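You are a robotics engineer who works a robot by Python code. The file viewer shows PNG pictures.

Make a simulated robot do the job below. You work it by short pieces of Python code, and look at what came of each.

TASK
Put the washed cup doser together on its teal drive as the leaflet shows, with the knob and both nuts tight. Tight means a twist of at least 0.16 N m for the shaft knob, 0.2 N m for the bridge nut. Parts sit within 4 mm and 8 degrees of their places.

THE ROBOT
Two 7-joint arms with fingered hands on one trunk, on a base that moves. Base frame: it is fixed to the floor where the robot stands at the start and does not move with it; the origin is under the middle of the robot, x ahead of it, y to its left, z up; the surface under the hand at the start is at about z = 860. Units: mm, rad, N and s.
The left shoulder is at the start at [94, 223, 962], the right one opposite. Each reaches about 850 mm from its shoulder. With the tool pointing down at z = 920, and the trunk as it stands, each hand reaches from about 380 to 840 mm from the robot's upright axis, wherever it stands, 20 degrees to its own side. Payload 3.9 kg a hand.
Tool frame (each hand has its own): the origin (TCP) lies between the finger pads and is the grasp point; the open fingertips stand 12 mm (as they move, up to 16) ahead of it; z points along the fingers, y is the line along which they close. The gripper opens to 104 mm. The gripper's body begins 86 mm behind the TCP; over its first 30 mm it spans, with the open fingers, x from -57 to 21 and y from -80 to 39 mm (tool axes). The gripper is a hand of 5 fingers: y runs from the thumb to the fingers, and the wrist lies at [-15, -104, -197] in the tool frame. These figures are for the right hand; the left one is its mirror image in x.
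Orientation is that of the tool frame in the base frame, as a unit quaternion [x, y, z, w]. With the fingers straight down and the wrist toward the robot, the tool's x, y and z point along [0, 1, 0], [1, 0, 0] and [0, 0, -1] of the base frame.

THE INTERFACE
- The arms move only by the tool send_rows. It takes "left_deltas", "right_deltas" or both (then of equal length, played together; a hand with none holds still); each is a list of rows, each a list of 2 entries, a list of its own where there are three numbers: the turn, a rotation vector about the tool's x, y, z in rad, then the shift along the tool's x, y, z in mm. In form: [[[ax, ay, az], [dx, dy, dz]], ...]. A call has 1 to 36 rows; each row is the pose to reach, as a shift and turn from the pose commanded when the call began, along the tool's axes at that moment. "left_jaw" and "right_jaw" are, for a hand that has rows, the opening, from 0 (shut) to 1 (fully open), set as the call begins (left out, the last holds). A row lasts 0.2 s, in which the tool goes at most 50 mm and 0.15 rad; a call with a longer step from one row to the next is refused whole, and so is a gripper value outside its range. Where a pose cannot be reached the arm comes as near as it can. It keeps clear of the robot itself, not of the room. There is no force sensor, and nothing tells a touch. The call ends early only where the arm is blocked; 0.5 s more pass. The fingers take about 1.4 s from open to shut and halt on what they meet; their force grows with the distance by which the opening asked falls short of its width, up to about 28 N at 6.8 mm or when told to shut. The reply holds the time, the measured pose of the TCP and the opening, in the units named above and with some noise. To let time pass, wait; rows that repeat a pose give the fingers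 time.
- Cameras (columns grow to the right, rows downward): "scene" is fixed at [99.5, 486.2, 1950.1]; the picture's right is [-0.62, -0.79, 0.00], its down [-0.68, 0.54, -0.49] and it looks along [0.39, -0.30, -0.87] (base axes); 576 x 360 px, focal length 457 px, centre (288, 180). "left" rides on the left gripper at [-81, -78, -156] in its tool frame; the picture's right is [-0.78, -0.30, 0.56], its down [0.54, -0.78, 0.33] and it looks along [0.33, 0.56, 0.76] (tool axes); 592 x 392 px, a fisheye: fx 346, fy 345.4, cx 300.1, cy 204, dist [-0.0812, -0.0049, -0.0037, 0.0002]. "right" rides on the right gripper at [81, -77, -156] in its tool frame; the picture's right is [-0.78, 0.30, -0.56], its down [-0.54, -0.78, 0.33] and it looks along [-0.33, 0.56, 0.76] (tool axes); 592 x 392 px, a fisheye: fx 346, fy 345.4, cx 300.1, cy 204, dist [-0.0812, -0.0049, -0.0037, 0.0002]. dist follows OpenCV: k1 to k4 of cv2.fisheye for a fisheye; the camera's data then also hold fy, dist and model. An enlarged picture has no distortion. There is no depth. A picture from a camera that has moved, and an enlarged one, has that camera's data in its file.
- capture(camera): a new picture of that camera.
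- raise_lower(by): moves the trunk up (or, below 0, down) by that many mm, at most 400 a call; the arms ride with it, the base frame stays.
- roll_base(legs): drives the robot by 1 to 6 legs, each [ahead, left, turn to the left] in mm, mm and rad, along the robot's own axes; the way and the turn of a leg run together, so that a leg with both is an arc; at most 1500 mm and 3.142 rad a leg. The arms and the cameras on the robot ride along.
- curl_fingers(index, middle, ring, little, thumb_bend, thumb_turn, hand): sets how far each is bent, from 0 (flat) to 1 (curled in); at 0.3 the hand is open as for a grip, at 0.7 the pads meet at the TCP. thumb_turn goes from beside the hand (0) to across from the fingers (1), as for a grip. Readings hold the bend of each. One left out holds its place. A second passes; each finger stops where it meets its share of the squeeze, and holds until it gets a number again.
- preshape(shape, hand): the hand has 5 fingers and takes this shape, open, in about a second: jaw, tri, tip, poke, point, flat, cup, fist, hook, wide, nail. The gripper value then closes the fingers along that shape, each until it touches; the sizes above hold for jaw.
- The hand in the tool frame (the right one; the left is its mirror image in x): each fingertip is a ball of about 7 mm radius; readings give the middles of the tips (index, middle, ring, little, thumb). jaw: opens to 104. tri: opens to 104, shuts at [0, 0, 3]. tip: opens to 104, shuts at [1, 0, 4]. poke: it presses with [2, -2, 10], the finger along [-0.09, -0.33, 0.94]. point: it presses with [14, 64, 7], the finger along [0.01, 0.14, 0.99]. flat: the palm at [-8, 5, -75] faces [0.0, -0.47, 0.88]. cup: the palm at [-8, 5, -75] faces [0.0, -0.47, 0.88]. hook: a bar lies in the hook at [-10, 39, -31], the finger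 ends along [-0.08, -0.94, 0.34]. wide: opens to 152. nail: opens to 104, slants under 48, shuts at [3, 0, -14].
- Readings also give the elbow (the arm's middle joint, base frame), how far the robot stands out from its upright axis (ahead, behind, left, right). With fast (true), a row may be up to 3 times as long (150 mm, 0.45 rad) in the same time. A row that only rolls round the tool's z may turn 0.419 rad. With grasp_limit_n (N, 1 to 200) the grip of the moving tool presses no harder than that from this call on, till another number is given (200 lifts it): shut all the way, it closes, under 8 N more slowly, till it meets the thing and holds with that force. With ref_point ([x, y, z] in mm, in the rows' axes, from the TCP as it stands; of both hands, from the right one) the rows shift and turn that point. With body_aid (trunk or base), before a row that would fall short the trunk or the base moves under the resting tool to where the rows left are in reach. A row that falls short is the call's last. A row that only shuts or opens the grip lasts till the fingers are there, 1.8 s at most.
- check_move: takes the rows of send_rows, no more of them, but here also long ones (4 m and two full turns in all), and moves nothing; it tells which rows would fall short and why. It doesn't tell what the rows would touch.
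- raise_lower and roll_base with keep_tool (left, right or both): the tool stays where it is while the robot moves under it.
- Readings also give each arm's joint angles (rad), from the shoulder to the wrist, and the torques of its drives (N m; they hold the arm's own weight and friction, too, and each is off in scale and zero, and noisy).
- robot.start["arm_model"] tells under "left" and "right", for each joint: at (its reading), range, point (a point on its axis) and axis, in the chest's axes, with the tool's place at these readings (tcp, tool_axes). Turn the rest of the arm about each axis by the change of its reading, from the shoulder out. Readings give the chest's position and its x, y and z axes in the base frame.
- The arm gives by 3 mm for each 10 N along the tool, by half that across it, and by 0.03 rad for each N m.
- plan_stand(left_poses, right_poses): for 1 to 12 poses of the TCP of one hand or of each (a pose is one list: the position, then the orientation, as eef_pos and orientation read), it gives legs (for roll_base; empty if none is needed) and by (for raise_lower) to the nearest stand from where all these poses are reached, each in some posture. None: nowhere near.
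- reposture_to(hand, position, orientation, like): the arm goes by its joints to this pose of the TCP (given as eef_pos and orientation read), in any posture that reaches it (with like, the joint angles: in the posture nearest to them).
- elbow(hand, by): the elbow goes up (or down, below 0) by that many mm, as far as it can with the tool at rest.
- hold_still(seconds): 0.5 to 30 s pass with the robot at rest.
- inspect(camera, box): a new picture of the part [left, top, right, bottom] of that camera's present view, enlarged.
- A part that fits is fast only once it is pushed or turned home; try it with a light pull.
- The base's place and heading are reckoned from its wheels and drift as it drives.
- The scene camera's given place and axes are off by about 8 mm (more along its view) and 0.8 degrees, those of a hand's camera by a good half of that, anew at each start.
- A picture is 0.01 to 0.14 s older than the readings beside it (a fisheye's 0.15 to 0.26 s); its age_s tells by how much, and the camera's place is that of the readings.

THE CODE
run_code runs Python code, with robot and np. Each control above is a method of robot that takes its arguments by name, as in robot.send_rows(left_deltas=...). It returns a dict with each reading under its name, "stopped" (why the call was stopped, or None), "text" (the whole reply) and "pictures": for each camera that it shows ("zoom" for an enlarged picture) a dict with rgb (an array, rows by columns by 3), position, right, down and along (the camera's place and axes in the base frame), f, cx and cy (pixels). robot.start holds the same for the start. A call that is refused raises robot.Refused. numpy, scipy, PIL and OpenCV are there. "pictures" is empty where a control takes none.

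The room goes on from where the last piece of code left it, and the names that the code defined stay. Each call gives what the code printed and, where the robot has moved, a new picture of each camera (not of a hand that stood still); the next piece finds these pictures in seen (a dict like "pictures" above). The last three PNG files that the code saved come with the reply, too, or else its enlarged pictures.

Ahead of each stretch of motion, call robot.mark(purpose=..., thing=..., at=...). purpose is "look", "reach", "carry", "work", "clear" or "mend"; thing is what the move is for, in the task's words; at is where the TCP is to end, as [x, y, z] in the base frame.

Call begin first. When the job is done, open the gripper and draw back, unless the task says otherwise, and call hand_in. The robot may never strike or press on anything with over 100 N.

Request:
begin()

```text
The code runs in /workdir/runs/start0.
clock: 0.0
left_eef_pos: [264.9, 258.5, 1179.4]
left_orientation: [0.707, 0.707, -0.001, -0.001]
left_finger_gap: 103.7
left_shape: jaw
left_bend: [0.3, 0.3, 0.3, 0.3, 0.3, 0.97]
left_fingertips: [[-5.6, 58.5, 2.8], [11.1, 58.7, 3.6], [28.0, 60.7, 0.4], [41.8, 56.9, -18.6], [0.3, -58.7, 2.3]]
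left_joint angles: [0.63, 2.272, 0.909, 1.803, -0.789, 1.803, -2.381]
left_joint torques: [0.88, 5.02, 1.4, -4.86, -0.7, -0.6, -0.03]
left_elbow: [31.9, 462.7, 1176.6]
right_eef_pos: [437.3, 6.9, 1178.3]
right_orientation: [0.707, 0.707, -0.001, -0.001]
right_finger_gap: 103.7
right_shape: jaw
right_bend: [0.3, 0.3, 0.3, 0.3, 0.3, 0.97]
right_fingertips: [[5.5, 58.3, 2.9], [-11.1, 58.7, 3.2], [-27.7, 59.1, -0.3], [-42.7, 56.3, -18.7], [0.6, -59.4, 2.0]]
right_joint angles: [2.674, 0.161, -1.18, 1.314, -1.515, 2.011, -1.944]
right_joint torques: [11.5, 2.57, 4.74, -3.6, -0.86, -0.14, -0.03]
right_elbow: [317.4, -259.2, 1199.0]
trunk travel left (down, up): [-100.0, 291.0]
robot x, y, heading: [-3.3, 0.7, -0.0]
stands out: [513.0, 447.0, 544.0, 331.0]
chest position: [56.0, 0.4, 973.4]
chest axes: [[0.9551, -0.0004, -0.2964], [0.0, 1.0, -0.0013], [0.2964, 0.0013, 0.9551]]
at 0 s; pictures: scene, right, left
```

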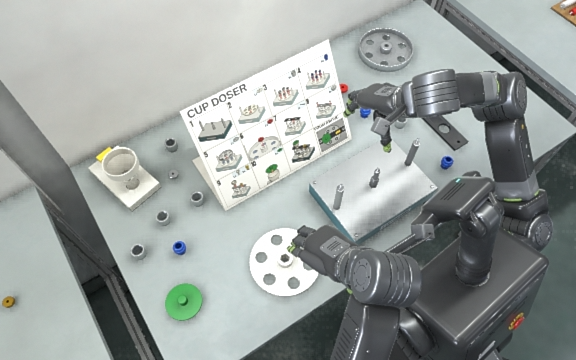

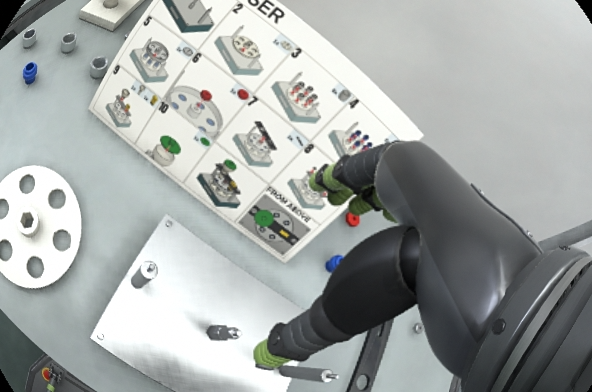

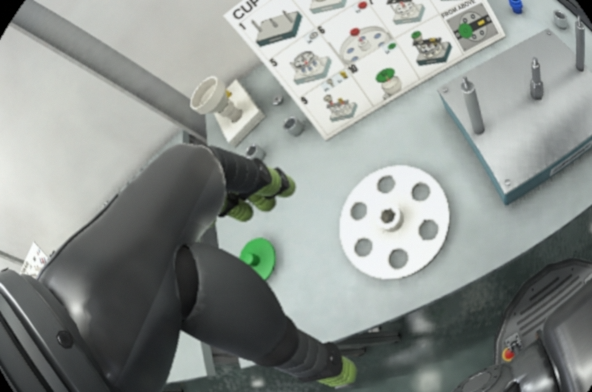

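```python
print(robot.start.keys())
for k,v in robot.start['pictures'].items():
    print(k,{a:(b if a!='rgb' else b.shape) for a,b in v.items()})
print(robot.start['arm_model'])
r=robot.inspect(camera='scene',box=[175,35,365,215])
r=robot.inspect(camera='right',box=[80,0,260,180])
r=robot.inspect(camera='right',box=[180,100,360,280])
```

```text
dict_keys(['stopped', 'text', 'clock', 'left_eef_pos', 'left_orientation', 'left_finger_gap', 'left_shape', 'left_bend', 'left_fingertips', 'left_joint angles', 'left_joint torques', 'left_elbow', 'right_eef_pos', 'right_orientation', 'right_finger_gap', 'right_shape', 'right_bend', 'right_fingertips', 'right_joint angles', 'right_joint torques', 'right_elbow', 'trunk travel left (down, up)', 'robot x, y, heading', 'stands out', 'chest position', 'chest axes', 'pictures', 'arm_model'])
scene {'position': array([  99.5,  486.2, 1950.1]), 'right': array([-0.6188, -0.7855,  0.    ]), 'down': array([-0.6842,  0.539 , -0.4914]), 'along': array([ 0.386 , -0.3041, -0.871 ]), 'f': 457.3, 'cx': 288.0, 'cy': 180.0, 'age_s': 0.098, 'rgb': (360, 576, 3)}
right {'position': array([ 358.9,   86.5, 1334.8]), 'right': array([ 0.2992, -0.7753,  0.5562]), 'down': array([-0.7769, -0.5364, -0.3298]), 'along': array([ 0.5541, -0.3335, -0.7628]), 'f': 346.0, 'cx': 300.1, 'cy': 204.0, 'fy': 345.4, 'dist': array([-0.0812, -0.0049, -0.0037,  0.0002]), 'model': 'fisheye', 'age_s': 0.172, 'rgb': (392, 592, 3)}
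left {'position': array([ 188. ,  178.7, 1332.4]), 'right': array([-0.2976, -0.7752, -0.5574]), 'down': array([-0.7757,  0.5366, -0.3322]), 'along': array([ 0.5565,  0.3334, -0.7609]), 'f': 346.0, 'cx': 300.1, 'cy': 204.0, 'fy': 345.4, 'dist': array([-0.0812, -0.0049, -0.0037,  0.0002]), 'model': 'fisheye', 'age_s': 0.201, 'rgb': (392, 592, 3)}
{'left': {'at': [0.63041, 2.27312, 0.90914, 1.80293, -0.78889, 1.80345, -2.38045], 'range': [[-1.15192, 2.96706], [-0.40143, 2.56563], [-2.56563, 2.56563], [0.03491, 2.51327], [-2.86234, 2.86234], [-2.00713, 2.00713], [-3.00197, 3.00197]], 'point': [[38.8, 152.2, 0.6], [38.7, 221.8, 0.7], [1.2, 296.7, 52.0], [-83.5, 461.3, 188.8], [-68.5, 408.7, 271.1], [-22.3, 270.5, 416.1], [22.3, 270.5, 384.0]], 'axis': [[0.0004, -1.0, -0.0013], [0.8072, -0.0004, 0.5903], [0.3817, -0.7625, -0.5225], [0.9135, 0.3972, 0.0877], [-0.2247, 0.6724, -0.7053], [0.403, 0.7231, 0.561], [-0.8114, -0.0011, 0.5844]], 'slides': [False, False, False, False, False, False, False], 'tcp': [135.9, 255.8, 258.7], 'tool_axes': [[-0.0002, 1.0, 0.0017], [0.9551, -0.0004, 0.2963], [0.2963, 0.0017, -0.9551]]}, 'right': {'at': [2.67419, 0.16057, -1.18002, 1.31493, -1.51564, 2.0101, -1.94377], 'range': [[-1.15192, 2.96706], [-0.40143, 2.56563], [-2.56563, 2.56563], [0.03491, 2.51327], [-2.86234, 2.86234], [-2.00713, 2.00713], [-3.00197, 3.00197]], 'point': [[38.9, -154.8, 0.2], [38.9, -224.3, 0.1], [82.5, -240.1, 86.7], [178.9, -258.8, 295.0], [174.0, -185.0, 360.6], [142.6, -11.9, 467.0], [187.2, -11.8, 434.9]], 'axis': [[0.0004, -1.0, -0.0013], [0.8932, 0.0009, -0.4496], [0.4439, -0.1608, 0.8815], [-0.8531, -0.3768, 0.3608], [-0.1528, 0.8418, 0.5176], [-0.5451, 0.3651, -0.7547], [0.8111, 0.0018, -0.5849]], 'slides': [False, False, False, False, False, False, False], 'tcp':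 [300.7, 3.5, 309.5], 'tool_axes': [[-0.001, 1.0, 0.0017], [0.9553, 0.0004, 0.2957], [0.2957, 0.0019, -0.9553]]}}
at 0 s; pictures: 002_zoom.png, 003_zoom.png, 004_zoom.png
```

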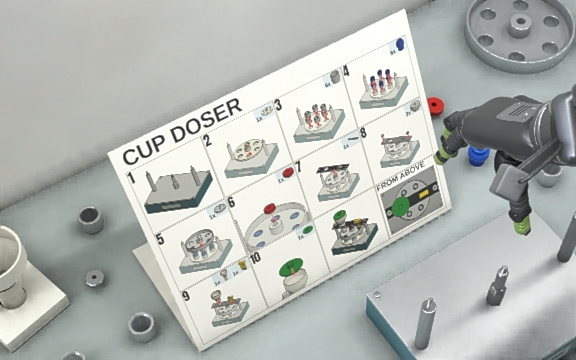

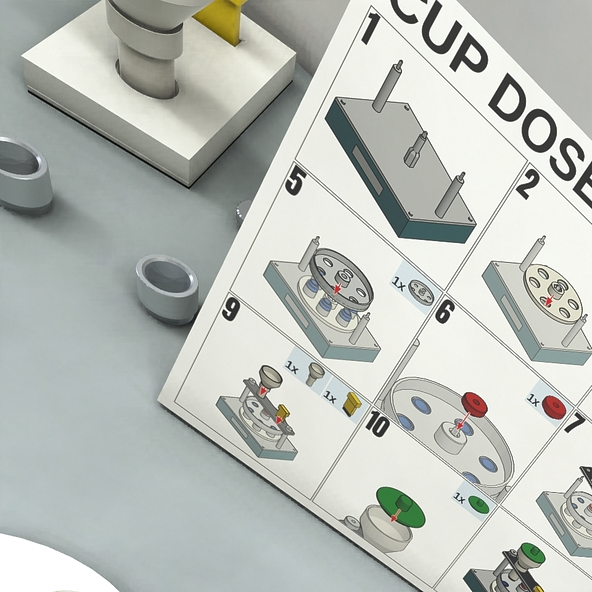

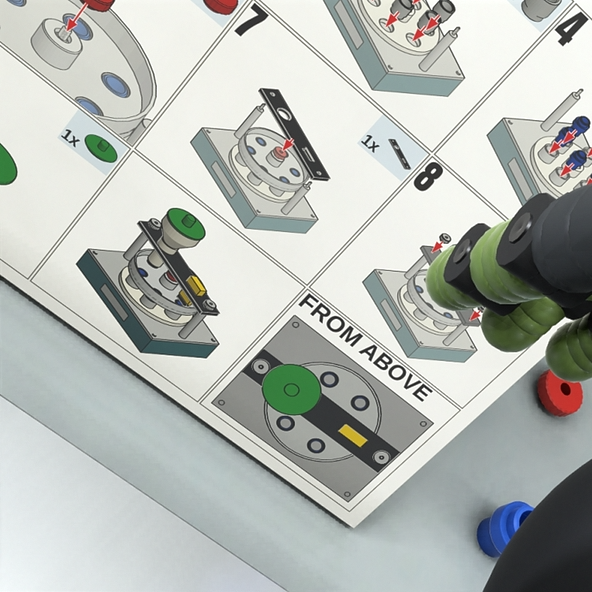

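```python
from PIL import Image
import cv2, os
def zoom(cam,box):
    r=robot.inspect(camera=cam,box=[int(b) for b in box])
    return r['pictures']['zoom']
def save(rgb,name,scale=1):
    im=Image.fromarray(np.ascontiguousarray(rgb).astype(np.uint8))
    if scale!=1: im=im.resize((int(im.width*scale),int(im.height*scale)),Image.LANCZOS)
    im.save(name)
z=zoom('right',[205,15,285,95]); print({a:(b if a!='rgb' else b.shape) for a,b in z.items()})
z1=z
z2=zoom('right',[265,60,365,160])
z3=zoom('right',[310,100,400,190])
```

```text
{'position': array([ 358.9,   86.5, 1334.8]), 'right': array([ 0.2992, -0.7753,  0.5562]), 'down': array([-0.7769, -0.5364, -0.3298]), 'along': array([ 0.5541, -0.3335, -0.7628]), 'f': 1812.7, 'cx': 636.0, 'cy': 1189.5, 'age_s': 0.172, 'rgb': (592, 592, 3)}
at 0 s; pictures: 005_zoom.png, 006_zoom.png, 007_zoom.png
```

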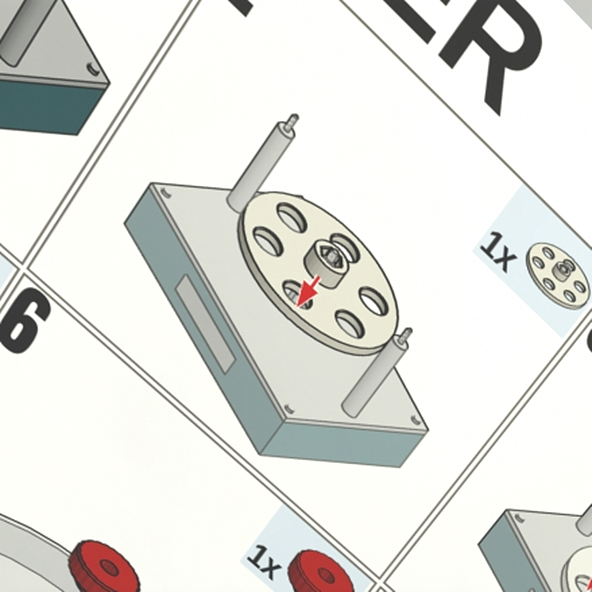

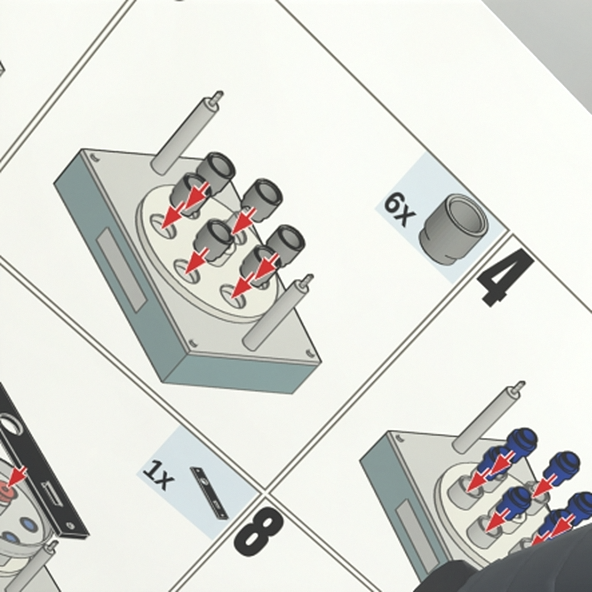

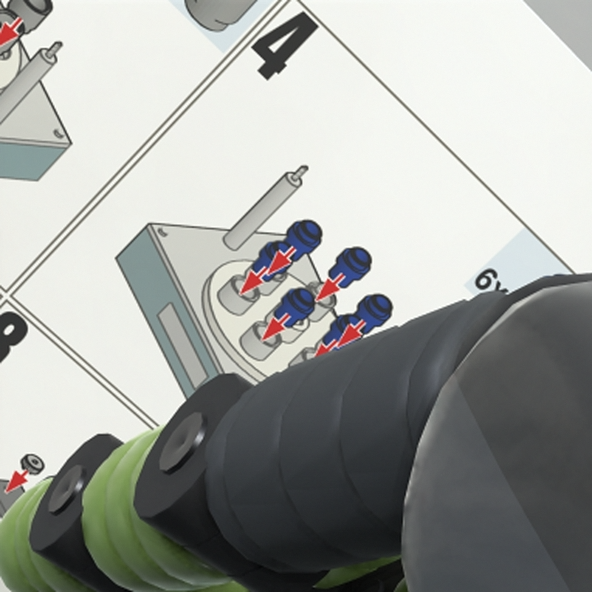

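```python
z4=zoom('right',[115,25,205,115])
z5=zoom('right',[160,70,250,160])
z6=zoom('right',[95,70,175,150])
```

```text
at 0 s; pictures: 008_zoom.png, 009_zoom.png, 010_zoom.png
```

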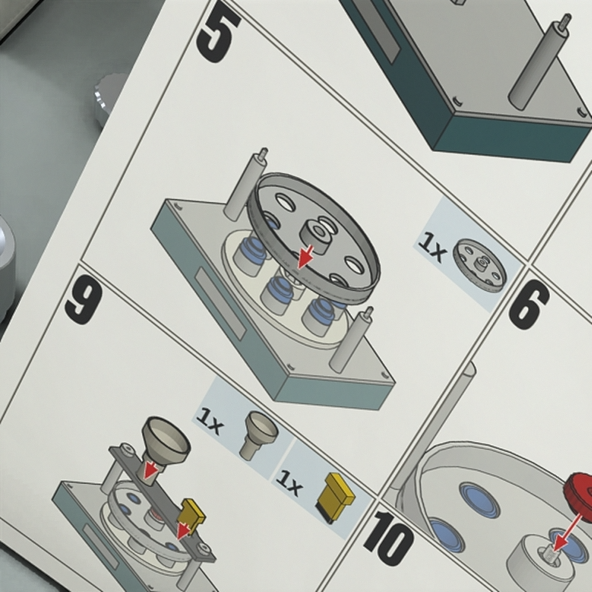

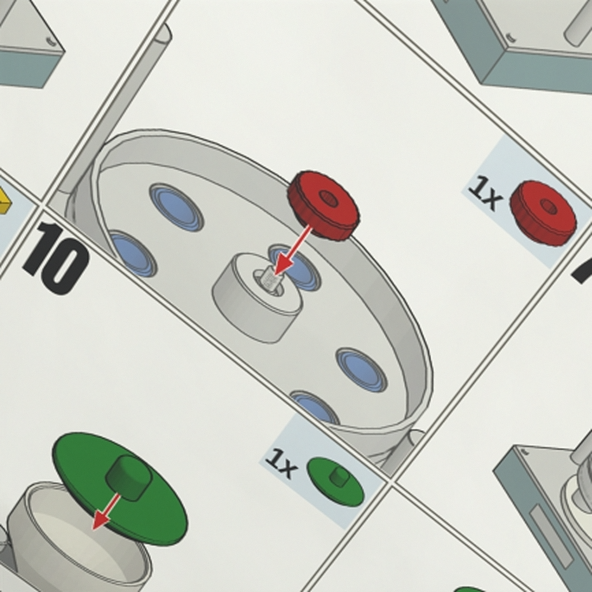

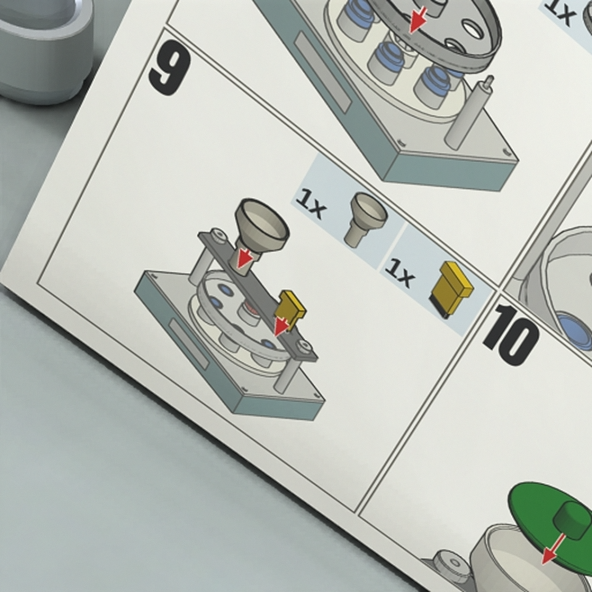

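```python
z4=zoom('right',[225,105,305,185])
z5=zoom('right',[180,145,260,225])
z6=zoom('right',[235,180,315,260])
```

```text
at 0 s; pictures: 011_zoom.png, 012_zoom.png, 013_zoom.png
```

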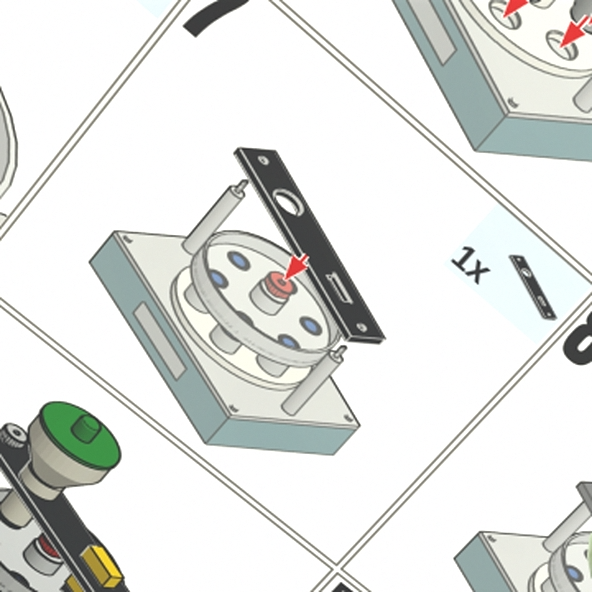

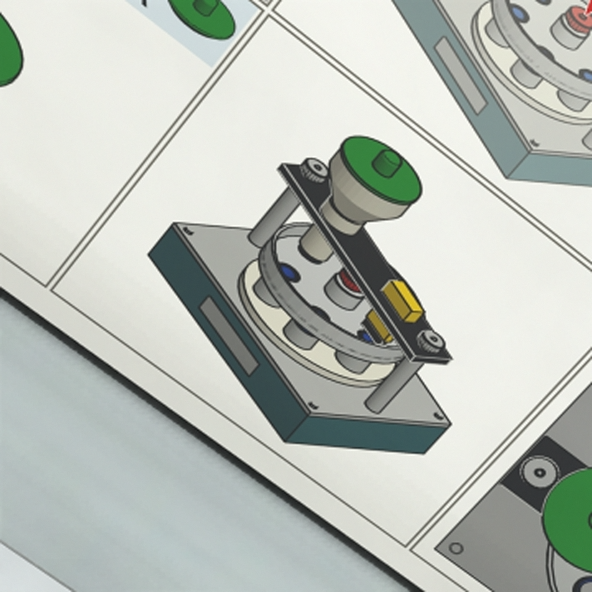

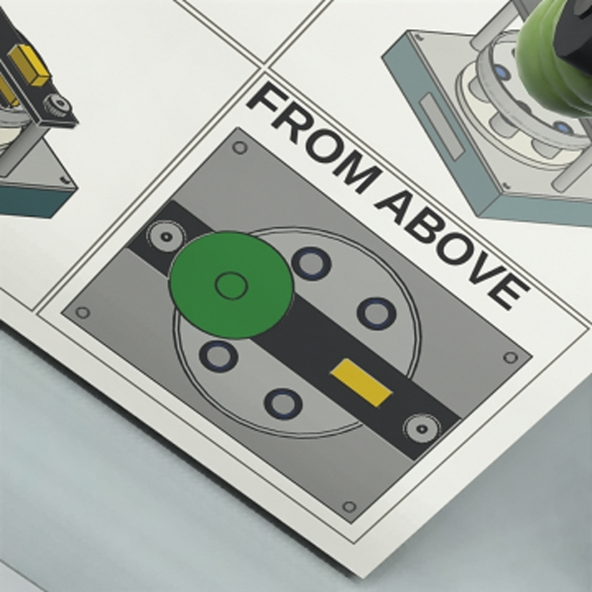

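```python
s1=zoom('scene',[80,125,224,215])
s2=zoom('scene',[110,185,254,275])
s3=zoom('scene',[320,70,464,160])
```

```text
at 0 s; pictures: 014_zoom.png, 015_zoom.png, 016_zoom.png
```

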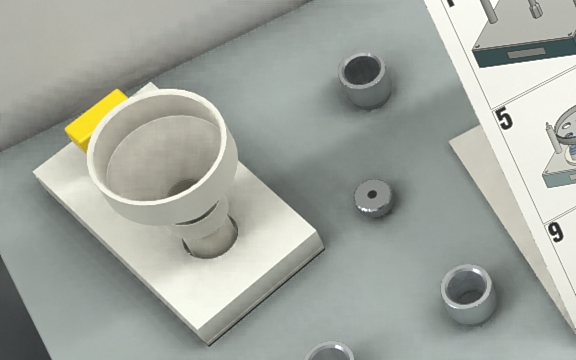

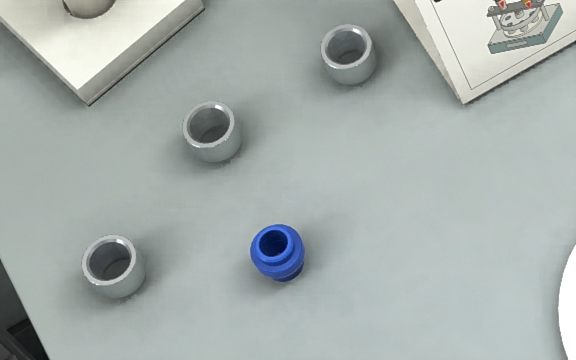

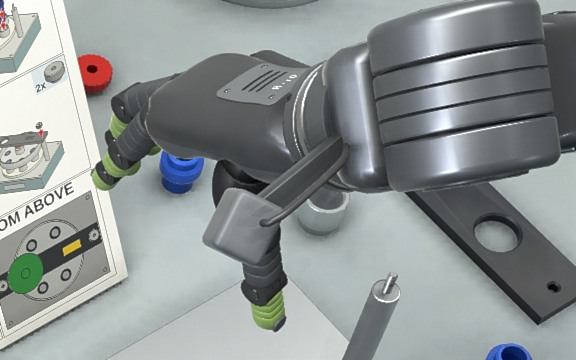

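```python
s4=zoom('scene',[300,130,460,230])
s5=zoom('scene',[335,15,447,85])
s6=zoom('scene',[390,90,502,180])
```

```text
at 0 s; pictures: 017_zoom.png, 018_zoom.png, 019_zoom.png
```

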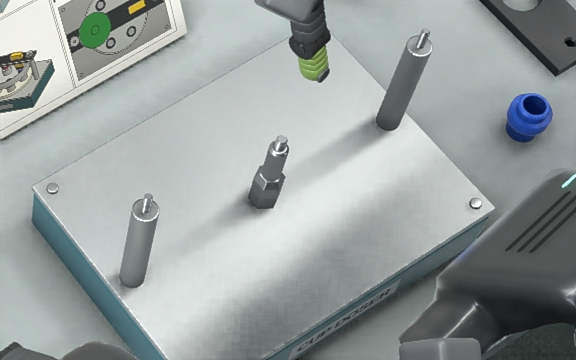

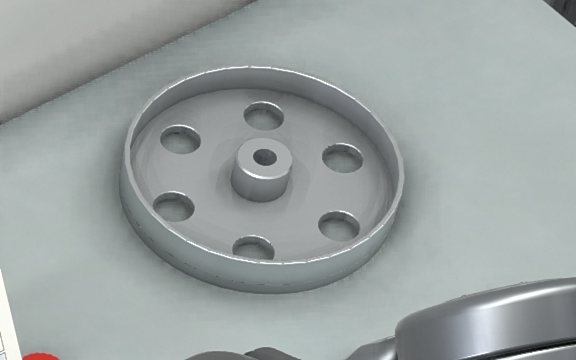

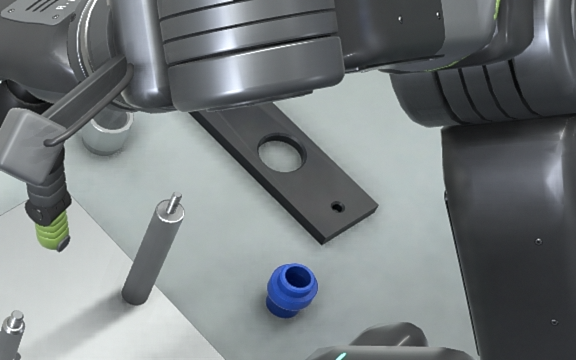

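```python
l1=zoom('left',[330,155,460,285])
l2=zoom('left',[450,0,592,142])
r1=zoom('right',[190,280,360,392])
```

```text
at 0 s; pictures: 020_zoom.png, 021_zoom.png, 022_zoom.png
```

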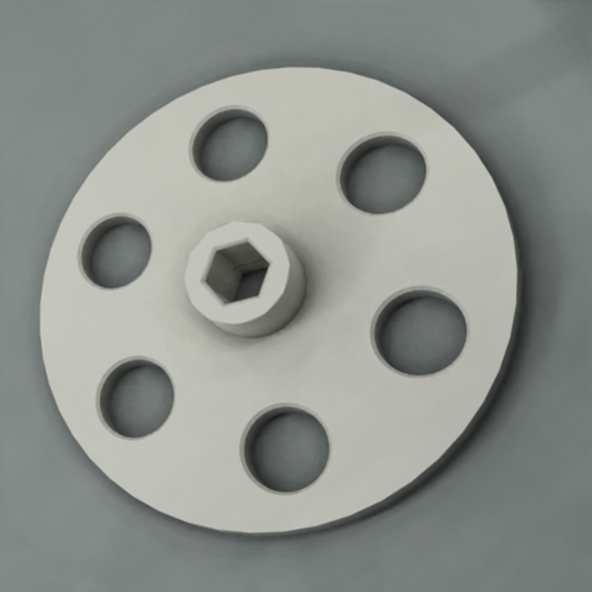

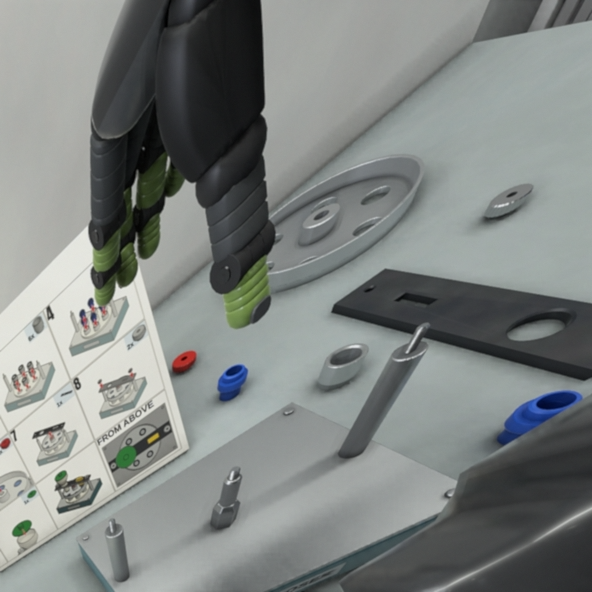

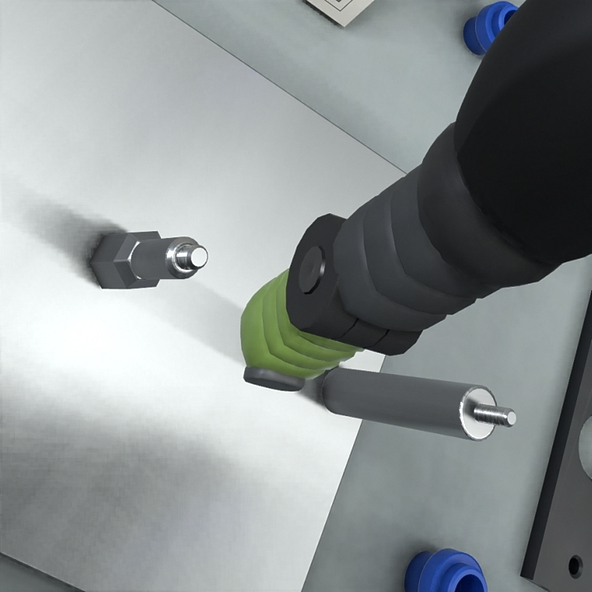

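```python
l3=zoom('left',[180,60,320,200])
r2=zoom('right',[0,0,140,110])
r3=zoom('right',[310,190,450,392])
```

```text
at 0 s; pictures: 023_zoom.png, 024_zoom.png, 025_zoom.png
```

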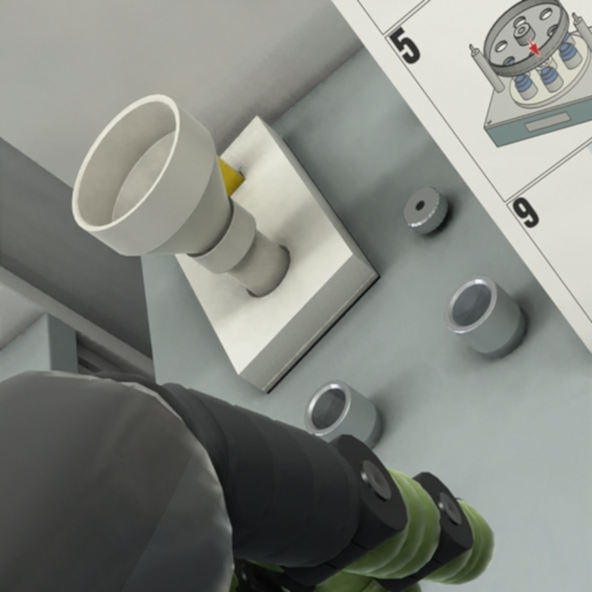

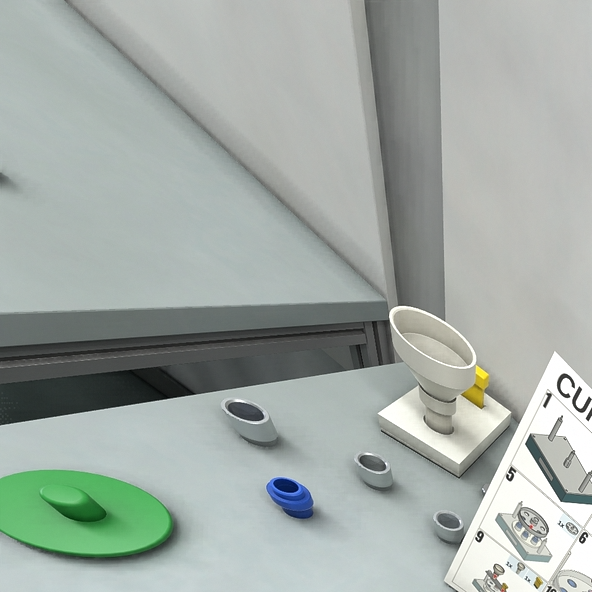

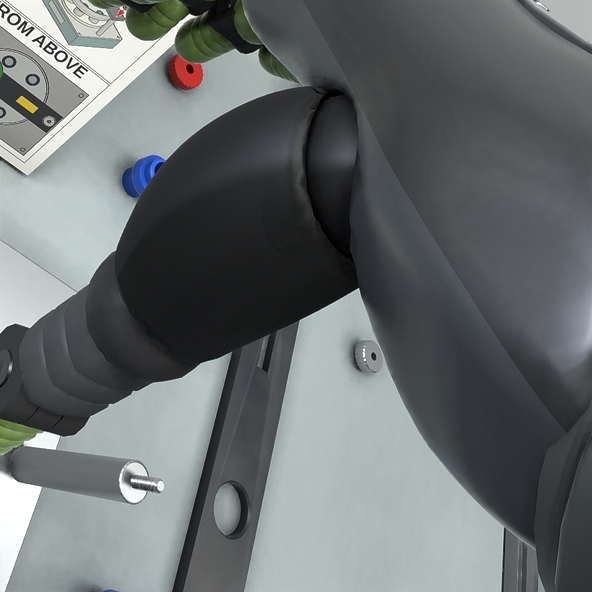

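```python
from scipy.spatial.transform import Rotation as Rot
from scipy.optimize import least_squares
np.set_printoptions(precision=2,suppress=True,linewidth=160)
def camR(p): return np.array([p['right'],p['down'],p['along']],float).T
def ray(p,u,v):
    x=(u-p['cx'])/p['f']; y=(v-p['cy'])/p.get('fy',p['f'])
    if p.get('model')=='fisheye':
        k=p['dist']; td=np.hypot(x,y); t=td
        for i in range(30):
            f=t*(1+k[0]*t**2+k[1]*t**4+k[2]*t**6+k[3]*t**8)-td
            df=1+3*k[0]*t**2+5*k[1]*t**4+7*k[2]*t**6+9*k[3]*t**8
            t-=f/df
        d=np.array([x/max(td,1e-9)*np.sin(t),y/max(td,1e-9)*np.sin(t),np.cos(t)])
    else:
        d=np.array([x,y,1.]); d/=np.linalg.norm(d)
    d=camR(p)@d
    return np.array(p['position'],float),d/np.linalg.norm(d)
def proj(p,P):
    P=np.atleast_2d(np.array(P,float))
    c=(P-p['position'])@camR(p)
    if p.get('model')=='fisheye':
        k=p['dist']; r=np.hypot(c[:,0],c[:,1]); t=np.arctan2(r,c[:,2])
        td=t*(1+k[0]*t**2+k[1]*t**4+k[2]*t**6+k[3]*t**8)
        x=c[:,0]/np.maximum(r,1e-9)*td; y=c[:,1]/np.maximum(r,1e-9)*td
    else:
        x=c[:,0]/c[:,2]; y=c[:,1]/c[:,2]
    o=np.stack([p['cx']+p['f']*x,p['cy']+p.get('fy',p['f'])*y],1)
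    return o if len(o)>1 else o[0]
def onz(p,u,v,z):
    o,d=ray(p,u,v); return o+d*(z-o[2])/d[2]
def tri(obs):
    A=np.zeros((3,3));b=np.zeros(3);rs=[]
    for p,u,v in obs:
        o,d=ray(p,u,v); M=np.eye(3)-np.outer(d,d); A+=M;b+=M@o;rs.append((o,M))
    X=np.linalg.solve(A,b)
    return X,[round(float(np.linalg.norm(M@(X-o))),2) for o,M in rs]
S=robot.start['pictures']['scene'];R0=robot.start['pictures']['right'];L0=robot.start['pictures']['left']
print('shaft top',tri([(s4,281,140),(r1,199,257),(l2,236,470)]))
print('right stud top',tri([(s4,425,33),(r1,511,418),(l2,427,325),(r3,159,487)]))
print('left stud top',tri([(s4,148,197),(l2,112,521)]))
print('plate corner far right',tri([(l2,294,402),(s4,319,30)]))
print('screw FL',tri([(s4,53,188),(l2,85,538)]))
print('screw NR',tri([(s4,476,203),(l2,450,492)]))
print('red',tri([(s3,92,70),(l2,184,359),(r3,187,71)]))
print('nut L',tri([(s1,372,194),(l3,420,205)]))
print('nut R',tri([(r3,374,356),(l2,512,195)]))
print('cup',tri([(s1,467,284),(l3,471,303),(r2,449,521)]))
print('pan hub',tri([(s5,265,157),(l2,321,214)]))
for n,(u,v) in dict(cupA=(171,144),cupB=(197,198),cupC=(163,217),cupD=(138,250),cupE=(401,121),b1=(179,247),b2=(365,112),b3=(447,162),lid=(184,301),disc=(285,262),funnel=(125,182),pan=(385,48),leafL=(225,211),leafR=(352,139),leafback=(192,160),t1=(147,360),t2=(78,168),t3=(424,0),t4=(520,130),t5=(268,360)).items():
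    print(n,onz(S,u,v,865))
```

```text
shaft top (array([422.22, -56.67, 974.88]), [6.93, 3.07, 4.35])
right stud top (array([ 409.13, -171.28, 1020.65]), [9.33, 4.07, 6.01, 3.45])
left stud top (array([ 425.54,   70.19, 1023.01]), [3.3, 3.3])
plate corner far right (array([ 475.39, -156.43,  949.11]), [5.48, 5.48])
screw FL (array([511.45,  71.45, 915.61]), [3.22, 3.22])
screw NR (array([ 304.46, -131.74,  954.1 ]), [0.84, 0.84])
red (array([ 718.52, -217.8 ,  890.8 ]), [6.02, 4.55, 3.28])
nut L (array([785.61, 341.01, 880.72]), [4.74, 4.74])
nut R (array([ 613.68, -524.6 ,  851.73]), [3.31, 3.31])
cup (array([687.74, 329.57, 885.05]), [5.71, 4.09, 4.35])
pan hub (array([ 746.05, -420.9 ,  912.06]), [4.45, 4.45])
cupA [879.36 296.43 865.  ]
cupB [687.19 331.94 865.  ]
cupC [694.96 431.66 865.  ]
cupD [654.82 527.55 865.  ]
cupE [ 531.29 -276.62  865.  ]
b1 [598.04 442.59 865.  ]
b2 [ 621.08 -216.2   865.  ]
b3 [ 351.49 -276.26  865.  ]
lid [474.23 504.8  865.  ]
disc [401.99 257.33 865.  ]
funnel [849.59 459.16 865.  ]
pan [ 772.5  -445.83  865.  ]
leafL [609.31 295.   865.  ]
leafR [ 572.86 -120.5   865.  ]
leafback [796.7  278.28 865.  ]
t1 [412.96 639.37 865.  ]
t2 [969.65 539.91 865.  ]
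t3 [ 854.23 -714.66  865.  ]
t4 [ 294.51 -524.9   865.  ]
t5 [246.04 427.49 865.  ]
at 0 s; pictures: none, as the robot has not moved
```

```python
a=zoom('scene',[288,0,576,180])
b=zoom('scene',[288,150,576,330])
c=zoom('scene',[0,180,288,360])
```

```text
at 0 s; pictures: 026_zoom.png, 027_zoom.png, 028_zoom.png
```

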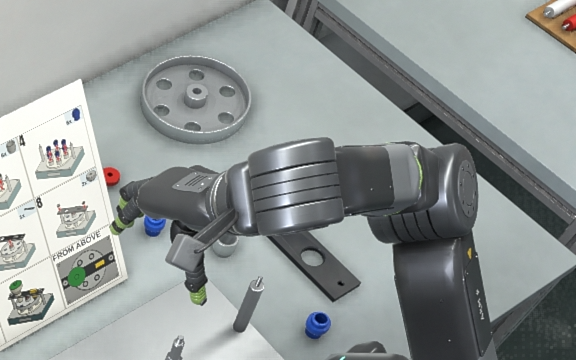

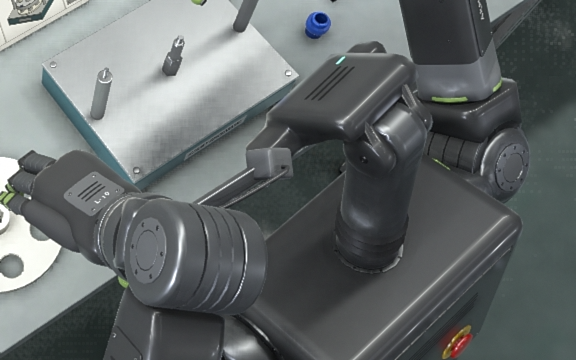

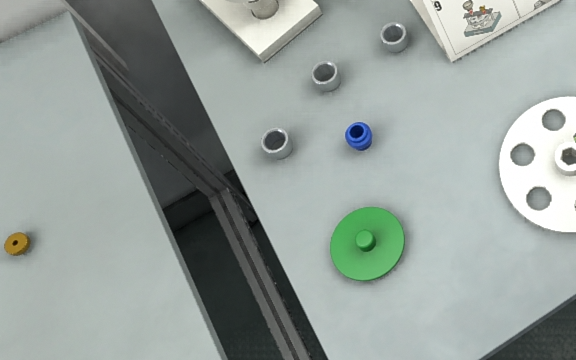

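```python
import time
for i in range(4):
    r=robot.capture(camera='left')
    p=r['pictures']['left']
    print(list(r.keys()) if i==0 else '',p['position'],np.round(p['along'],4).tolist(),r.get('left_eef_pos'),r.get('left_orientation'))
print(r['text'])
print([m for m in dir(robot) if not m.startswith('_')])
print(os.listdir('.'))
```

```text
['stopped', 'text', 'taken', 'pictures'] [ 188.   178.7 1332.4] [0.5565, 0.3334, -0.7609] None None
 [ 188.   178.7 1332.4] [0.5565, 0.3334, -0.7609] None None
 [ 188.   178.7 1332.4] [0.5565, 0.3334, -0.7609] None None
 [ 188.   178.7 1332.4] [0.5565, 0.3334, -0.7609] None None
taken
['Refused', 'start']
['now.json', '.link', '.new', '.mark', '.shown', 'printed.txt', 'pics']
at 0 s; pictures: none, as the robot has not moved
```

```python
r4=zoom('right',[80,205,270,392])
l4=zoom('left',[430,20,592,210])
s7=zoom('scene',[300,160,420,245])
```

```text
at 0 s; pictures: 033_zoom.png, 034_zoom.png, 035_zoom.png
```

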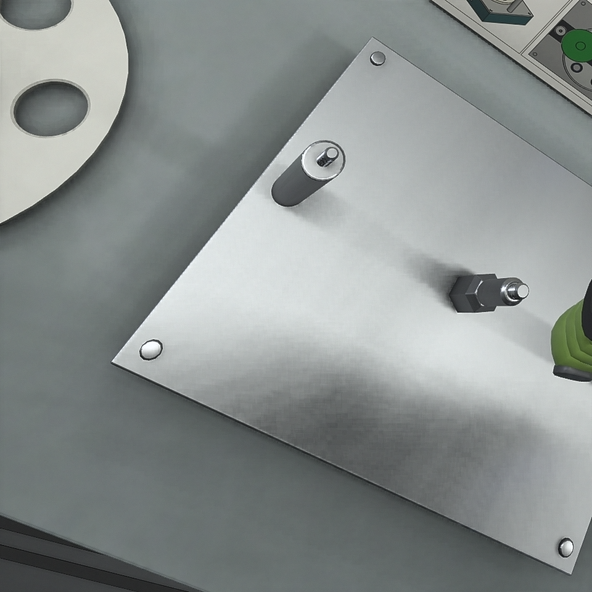

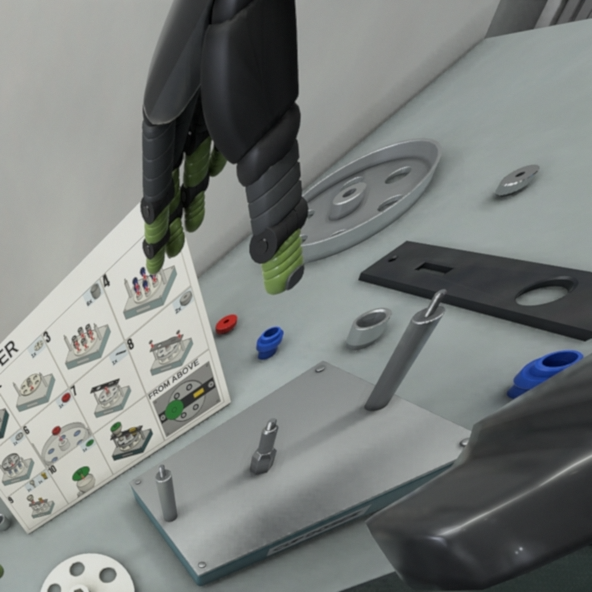

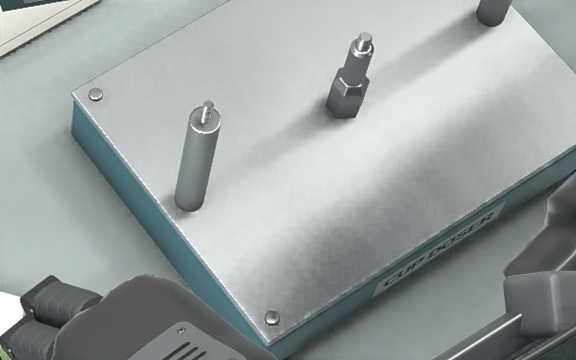

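```python
CAMS=['scene','left','right']
cal={c:np.zeros(6) for c in CAMS}
def camof(p):
    if 'cam' in p: return p['cam']
    raise Exception('no cam')
def fix(p,d=None,e=None):
    d=cal[p['cam']] if d is None else d
    if e is not None: d=d+e
    R=camR(p); U,_,Vt=np.linalg.svd(R); R=U@Vt
    q=dict(p); q['position']=np.array(p['position'],float)+R@d[:3]
    R2=R@Rot.from_rotvec(d[3:]).as_matrix()
    q['right'],q['down'],q['along']=R2.T
    return q
def zoom(cam,box):
    r=robot.inspect(camera=cam,box=[int(round(b)) for b in box])
    p=r['pictures']['zoom']; p['cam']=cam
    return p
for p in [S,s1,s2,s3,s4,s5,s6,s7]: p['cam']='scene'
for p in [L0,l1,l2,l3,l4]: p['cam']='left'
for p in [R0,r1,r2,r3,r4]: p['cam']='right'
OBS={
'sFL':[(s7,96,94),(s4,53,188),(r4,378,58),(l2,85,538)],
'sNL':[(s7,272,317),(r4,151,349),(l4,202,565)],
'sNR':[(s4,476,203),(r4,566,547),(l2,450,492)],
'shaft':[(s7,365,37),(r1,199,257),(l2,236,469)],
'studL':[(s7,208,104),(r4,331,153),(l2,112,521)],
'studR':[(s4,425,33),(r1,511,418),(l2,427,325)],
'red':[(s3,92,70),(l2,184,359),(r3,187,71)],
'nutL':[(s1,372,194),(l3,420,205)],
'nutR':[(r3,374,356),(l2,512,195)],
'cupB':[(s1,467,284),(l3,471,303),(r2,449,521)],
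'cupC':[(s2,209,123),(l3,328,407),(r2,372,462)],
'cupD':[(s2,109,259),(r2,245,410)],
'b1':[(s2,273,242),(r2,286,485)],
'b3':[(s6,295,277),(l2,556,400)],
'panhub':[(s5,265,157),(l2,321,214)],
'leafBL':[(s2,463,103),(l4,29,533),(r2,444,582)],
'leafBR':[(s3,127,277),(r3,26,175),(l2,188,450)],
'funnel':[(s1,157,146),(l3,127,162),(r2,431,337)],
'brhole':[(s6,338,206),(r1,576,566)],
}
def key(p): return (p['cam'],)+tuple(np.round(p['position'],1))+tuple(np.round(p['along'],3))
def bundle(OBS,extra=None,verbose=True,sig_px=0.35,pose_sig=(0.6,0.002)):
    names=list(OBS)
    keys=sorted({key(o[0]) for n in names for o in OBS[n] if o[0]['cam']!='scene'})
    X0=[tri([(fix(p),u,v) for p,u,v in OBS[n]])[0] for n in names]
    x0=np.concatenate([np.concatenate([cal[c] for c in CAMS]),np.zeros(6*len(keys)),np.ravel(X0)])
    pri=np.concatenate([[5,5,8]+[0.009]*3,[3]*3+[0.005]*3,[3]*3+[0.005]*3])
    loc={}
    for n in names:
        for p,u,v in OBS[n]:
            o,d=ray(p,u,v); R=camR(p);U,_,Vt=np.linalg.svd(R); R=U@Vt
            loc[(id(p),u,v)]=(R,R.T@d,o)
    nk=len(keys); ki={k:i for i,k in enumerate(keys)}
    rows=[(i,CAMS.index(p['cam']),ki.get(key(p),-1))+loc[(id(p),u,v)] for i,n in enumerate(names) for p,u,v in OBS[n]]
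    I=np.array([r[0] for r in rows]);C=np.array([r[1] for r in rows]);K=np.array([r[2] for r in rows])
    RR=np.array([r[3] for r in rows]);DD=np.array([r[4] for r in rows]);OO=np.array([r[5] for r in rows])
    ff=np.where(C==0,457,346)
    def res(x,parts=False):
        c=x[:18].reshape(3,6); e=np.vstack([x[18:18+6*nk].reshape(-1,6),np.zeros((1,6))]); X=x[18+6*nk:].reshape(-1,3)
        d=c[C]+e[K]
        o=OO+np.einsum('nij,nj->ni',RR,d[:,:3])
        dd=np.einsum('nij,nj->ni',RR,Rot.from_rotvec(d[:,3:]).apply(DD))
        w=X[I]-o; w/=np.linalg.norm(w,axis=1)[:,None]
        r=np.cross(w,dd)*ff[:,None]
        if parts: return np.linalg.norm(r,axis=1)
        out=[r.ravel()/sig_px,x[:18]/pri,(e[:-1]/np.array([pose_sig[0]]*3+[pose_sig[1]]*3)).ravel()]
        if extra: out.append(np.array(extra(dict(zip(names,X))),float))
        return np.concatenate(out)
    s=least_squares(res,x0,x_scale=np.concatenate([pri,np.tile([1,1,1,.002,.002,.002],nk),np.ones(3*len(names))]),loss='soft_l1',f_scale=2.5)
    x=s.x; X=dict(zip(names,x[18+6*nk:].reshape(-1,3)))
    for i,c in enumerate(CAMS): cal[c]=x[6*i:6*i+6].copy()
    rr=res(x,True)
    cov=np.linalg.inv(s.J.T@s.J); sd=np.sqrt(np.diag(cov))
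    if verbose:
        for i,c in enumerate(CAMS): print(c,cal[c][:3],np.degrees(cal[c][3:]),'sd',sd[6*i:6*i+3],np.degrees(sd[6*i+3:6*i+6]))
        for i,n in enumerate(names): print(n,X[n],'sd',sd[18+6*nk+3*i:18+6*nk+3*i+3],'res',rr[I==i])
    global POSE_E
    POSE_E={k:x[18+6*i:24+6*i] for k,i in ki.items()}
    return X
def extra(X):
    return [(X['sFL'][2]-X['sNL'][2])/.2,(X['sNR'][2]-X['sNL'][2])/.2,(X['studL'][2]-X['studR'][2])/.2,(X['cupB'][2]-X['cupC'][2])/.2,(X['cupB'][2]-X['cupD'][2])/.2,(X['b1'][2]-X['b3'][2])/.2,(X['nutL'][2]-X['nutR'][2])/.2,(X['leafBL'][2]-X['leafBR'][2])/.3,*(((X['studL']+X['studR'])/2-X['shaft'])[:2]/.3)]
X=bundle(OBS,extra)
```

```text
Traceback (most recent call last):
  File "code13", line 84, in <module>
    X=bundle(OBS,extra)
  File "code13", line 75, in bundle
    cov=np.linalg.inv(s.J.T@s.J); sd=np.sqrt(np.diag(cov))
                      ^^^
AttributeError: J
at 0 s; pictures: none, as the robot has not moved
```

```python
import scipy.optimize as _so
def least_squares(*a,**k):
    s=_so.least_squares(*a,**k); s['J']=s.jac; return s
X=bundle(OBS,extra)
```

```text
scene [ 0.33 -1.47 -8.41] [0.3  0.03 0.03] sd [3.64 3.58 8.03] [0.2 0.2 0.2]
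left [ 1.57 -3.35  4.34] [-0.23  0.05 -0.06] sd [2.29 2.53 2.5 ] [0.21 0.18 0.19]
right [-1.63  1.69 -4.44] [0.03 0.02 0.2 ] sd [2.39 2.26 2.81] [0.19 0.19 0.2 ]
sFL [519.18  66.   908.74] sd [4.14 2.95 6.01] res [0.3  0.37 0.35 0.67]
sNL [339.78  81.33 908.74] sd [2.93 2.75 6.01] res [0.29 0.26 0.45]
sNR [ 319.41 -167.78  908.77] sd [3.07 4.76 6.01] res [0.53 0.38 0.82]
shaft [418.65 -52.21 987.34] sd [3.24 3.58 5.23] res [0.39 0.08 0.18]
studL [ 428.95   67.01 1022.38] sd [3.23 2.71 4.84] res [0.36 0.02 0.27]
studR [ 408.25 -171.54 1022.41] sd [3.29 4.72 4.85] res [0.74 0.12 0.68]
red [ 734.62 -232.53  873.85] sd [7.32 6.45 7.87] res [0.38 0.24 0.45]
nutL [796.82 339.52 872.16] sd [7.22 3.91 6.97] res [0.15 0.16]
nutR [ 598.14 -493.66  872.15] sd [5.62 9.43 6.97] res [0.23 0.29]
cupB [687.57 328.63 887.61] sd [5.76 3.58 6.4 ] res [0.16 0.46 0.38]
cupC [694.61 429.8  887.62] sd [5.89 4.38 6.4 ] res [0.15 0.19 0.2 ]
cupD [652.59 525.92 887.63] sd [5.52 5.25 6.4 ] res [0.22 0.21]
b1 [597.02 440.04 892.48] sd [4.94 4.38 6.37] res [0.23 0.14]
b3 [ 353.65 -276.41  892.49] sd [3.39 6.38 6.37] res [0.24 0.17]
panhub [ 771.3  -449.2   890.71] sd [8.02 9.25 7.91] res [0.13 0.11]
leafBL [618.37 286.38 858.91] sd [5.15 3.32 6.78] res [0.4  0.72 0.4 ]
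leafBR [ 582.66 -131.95  858.89] sd [4.9  4.67 6.79] res [0.19 0.31 0.39]
funnel [827.05 443.03 996.36] sd [7.24 4.6  5.5 ] res [0.48 0.58 0.67]
brhole [ 384.49 -372.16  856.22] sd [3.77 8.33 8.65] res [0.07 0.04]
at 0 s; pictures: none, as the robot has not moved
```

```python
def Z(p,u,v,z): return onz(fix(p),u,v,z)
def circ(P):
    P=np.array(P)[:,:2]; A=np.c_[2*P,np.ones(len(P))]; s=np.linalg.lstsq(A,(P**2).sum(1),rcond=None)[0]
    r=np.sqrt(s[2]+s[0]**2+s[1]**2); return s[:2],r,np.abs(np.linalg.norm(P-s[:2],axis=1)-r).max()
holes=[(229,143),(381,172),(419,331),(285,448),(135,397),(115,251)]
for z in (866,868):
    P=[Z(l1,u,v,z) for u,v in holes]; c,r,e=circ(P); print(z,c,r,e,[round(np.degrees(np.arctan2(*(p[:2]-c)[::-1])),1) for p in P])
    print(' hole dia',circ([Z(l1,u,v,z) for u,v in [(239,448),(330,448),(285,403),(285,494)]]))
    print(' disc',circ([Z(l1,u,v,z) for u,v in [(40,320),(300,67),(516,280),(245,533),(100,166),(440,112)]]))
hexp=[(218,249),(248,239),(270,264),(259,297),(226,305),(202,279)]
for z in (885,890,895,900):
    P=[Z(l1,u,v,z) for u,v in hexp]; c,r,e=circ(P); print(z,c,r,e,[round(np.degrees(np.arctan2(*(p[:2]-c)[::-1])),1) for p in P],circ([Z(l1,u,v,z) for u,v in [(185,280),(289,275),(240,222),(240,324)]]))
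r5=zoom('right',[200,312,250,352])
s8=zoom('scene',[355,160,403,190])
l5=zoom('left',[515,52,560,102])
```

```text
866 [408.5  250.28] 60.373943975733184 0.07995438100595464 [np.float64(-17.5), np.float64(-77.0), np.float64(-137.5), np.float64(162.7), np.float64(102.6), np.float64(42.7)]
 hole dia (array([351.05, 268.69]), np.float64(15.967358344659031), np.float64(0.03269717071747813))
 disc (array([408.05, 250.13]), np.float64(88.40343030874661), np.float64(0.8618689303800977))
868 [407.57 249.96] 60.11334035939763 0.0796092586025452 [np.float64(-17.5), np.float64(-77.0), np.float64(-137.5), np.float64(162.7), np.float64(102.6), np.float64(42.7)]
 hole dia (array([350.36, 268.29]), np.float64(15.898435377990754), np.float64(0.03255603366152471))
 disc (array([407.12, 249.81]), np.float64(88.02183765274644), np.float64(0.8581486804636143))
885 [408.32 250.49] 12.526042431671012 0.5503491751041807 [np.float64(8.2), np.float64(-46.0), np.float64(-108.0), np.float64(-167.6), np.float64(134.5), np.float64(67.4)] (array([408.42, 250.64]), np.float64(19.17131306655772), np.float64(0.010514251688682918))
890 [405.9  249.66] 12.38509109753276 0.5441562812993048 [np.float64(8.2), np.float64(-46.0), np.float64(-108.0), np.float64(-167.6), np.float64(134.5), np.float64(67.4)] (array([405.99, 249.81]), np.float64(18.955584741454782), np.float64(0.010395938364318624))
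895 [403.47 248.84] 12.244139763397193 0.5379633875007723 [np.float64(8.2), np.float64(-46.0), np.float64(-108.0), np.float64(-167.6), np.float64(134.5), np.float64(67.4)] (array([403.57, 248.98]), np.float64(18.7398564163608), np.float64(0.010277625048658479))
900 [401.04 248.01] 12.103188429264703 0.5317704937037675 [np.float64(8.2), np.float64(-46.0), np.float64(-108.0), np.float64(-167.6), np.float64(134.5), np.float64(67.4)] (array([401.14, 248.16]), np.float64(18.524128091268427), np.float64(0.01015931173469653))
at 0 s; pictures: 036_zoom.png, 037_zoom.png, 038_zoom.png
```

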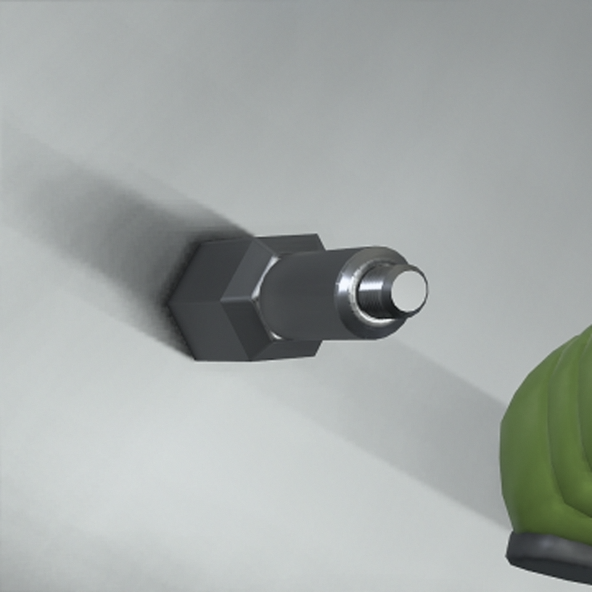

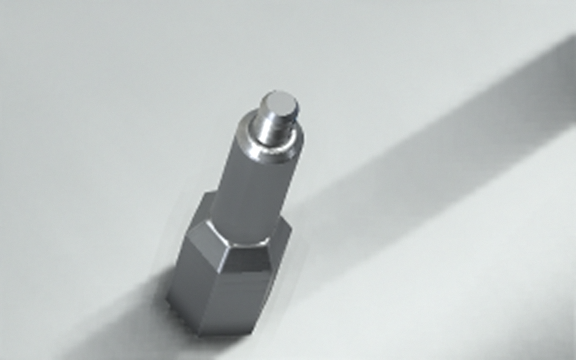

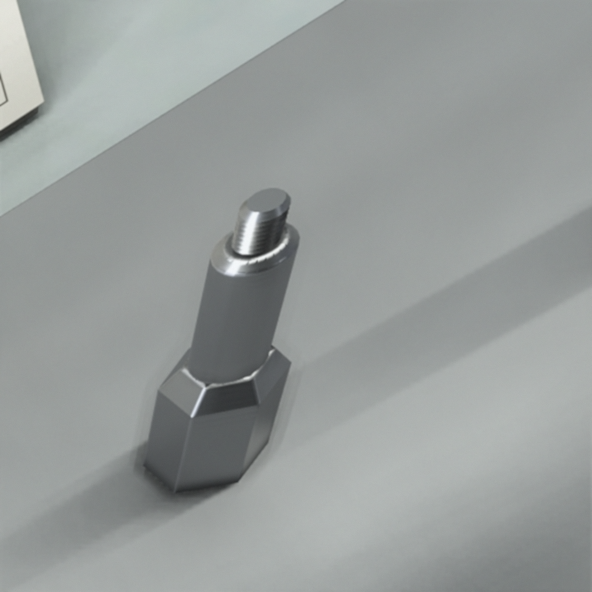

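```python
OBS['shaft']=[(r5,408,291),(s8,281,104),(l5,268,201)]
OBS['hexA']=[(r5,220,299),(s8,185,238),(l5,157,391)]
OBS['hexB']=[(r5,250,360),(s8,217,272),(l5,192,418)]
OBS['hexC']=[(r5,314,356),(s8,271,270),(l5,260,405)]
OBS['hexBb']=[(r5,196,359),(s8,198,333),(l5,175,491)]
X=bundle(OBS,extra,verbose=False)
for n in ['shaft','hexA','hexB','hexC','hexBb','studL','studR','sFL']:
    d=X[n]-X['shaft']; print(n,X[n],np.hypot(*d[:2]).round(2),np.degrees(np.arctan2(d[1],d[0])).round(1))
zt=X['hexA'][2]
P=[Z(r5,u,v,zt) for u,v in [(254,237),(220,299),(250,360),(314,356),(318,234)]]; c,r,e=circ(P); print(c,r,e,[round(float(np.degrees(np.arctan2(*(p[:2]-c)[::-1]))%60),1) for p in P])
def onaxis(p,u,v,xy):
    o,d=ray(fix(p),u,v); t=np.dot(np.array(xy)[:2]-o[:2],d[:2])/np.dot(d[:2],d[:2]); P=o+t*d; return round(P[2],1),round(np.linalg.norm(P[:2]-xy[:2]),2)
print('shoulder',onaxis(l5,256,248,X['shaft']),onaxis(r5,376,293,X['shaft']),onaxis(s8,270,137,X['shaft']))
print('round dia',np.linalg.norm(Z(r5,376,247,975)-Z(r5,376,339,975)),'stud dia',np.linalg.norm(Z(r5,402,264,986)-Z(r5,402,318,986)))
print('post shoulder',onaxis(r1,478,412,X['studR']),onaxis(r4,323,160,X['studL']),onaxis(s7,204,119,X['studL']))
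print('post dia',np.linalg.norm(Z(r1,480,385,1007)-Z(r1,476,440,1007)),'stud',np.linalg.norm(Z(r1,505,408,1020)-Z(r1,503,426,1020)))
```

```text
shaft [418.25 -51.79 988.16] 0.0 0.0
hexA [411.8  -31.64 957.37] 21.16 107.8
hexB [406.74 -37.52 946.73] 18.34 128.9
hexC [414.8  -62.94 918.17] 11.68 -107.2
hexBb [407.   -37.62 919.76] 18.09 128.5
studL [ 428.55   67.05 1022.88] 119.28 85.0
studR [ 407.91 -170.74 1022.89] 119.4 -95.0
sFL [518.76  65.77 908.47] 154.67 49.5
[415.45 -43.06] 10.918047038463728 0.04120183368789476 [55.5, 54.0, 54.2, 54.4, 54.1]
shoulder (np.float64(976.3), np.float64(0.66)) (np.float64(973.9), np.float64(0.72)) (np.float64(975.2), np.float64(0.7))
round dia 13.815962966511377 stud dia 7.91513344860024
post shoulder (np.float64(1003.1), np.float64(1.06)) (np.float64(1006.0), np.float64(0.7)) (np.float64(1007.2), np.float64(0.07))
post dia 17.600705301892734 stud 5.654063883414246
at 0 s; pictures: none, as the robot has not moved
```

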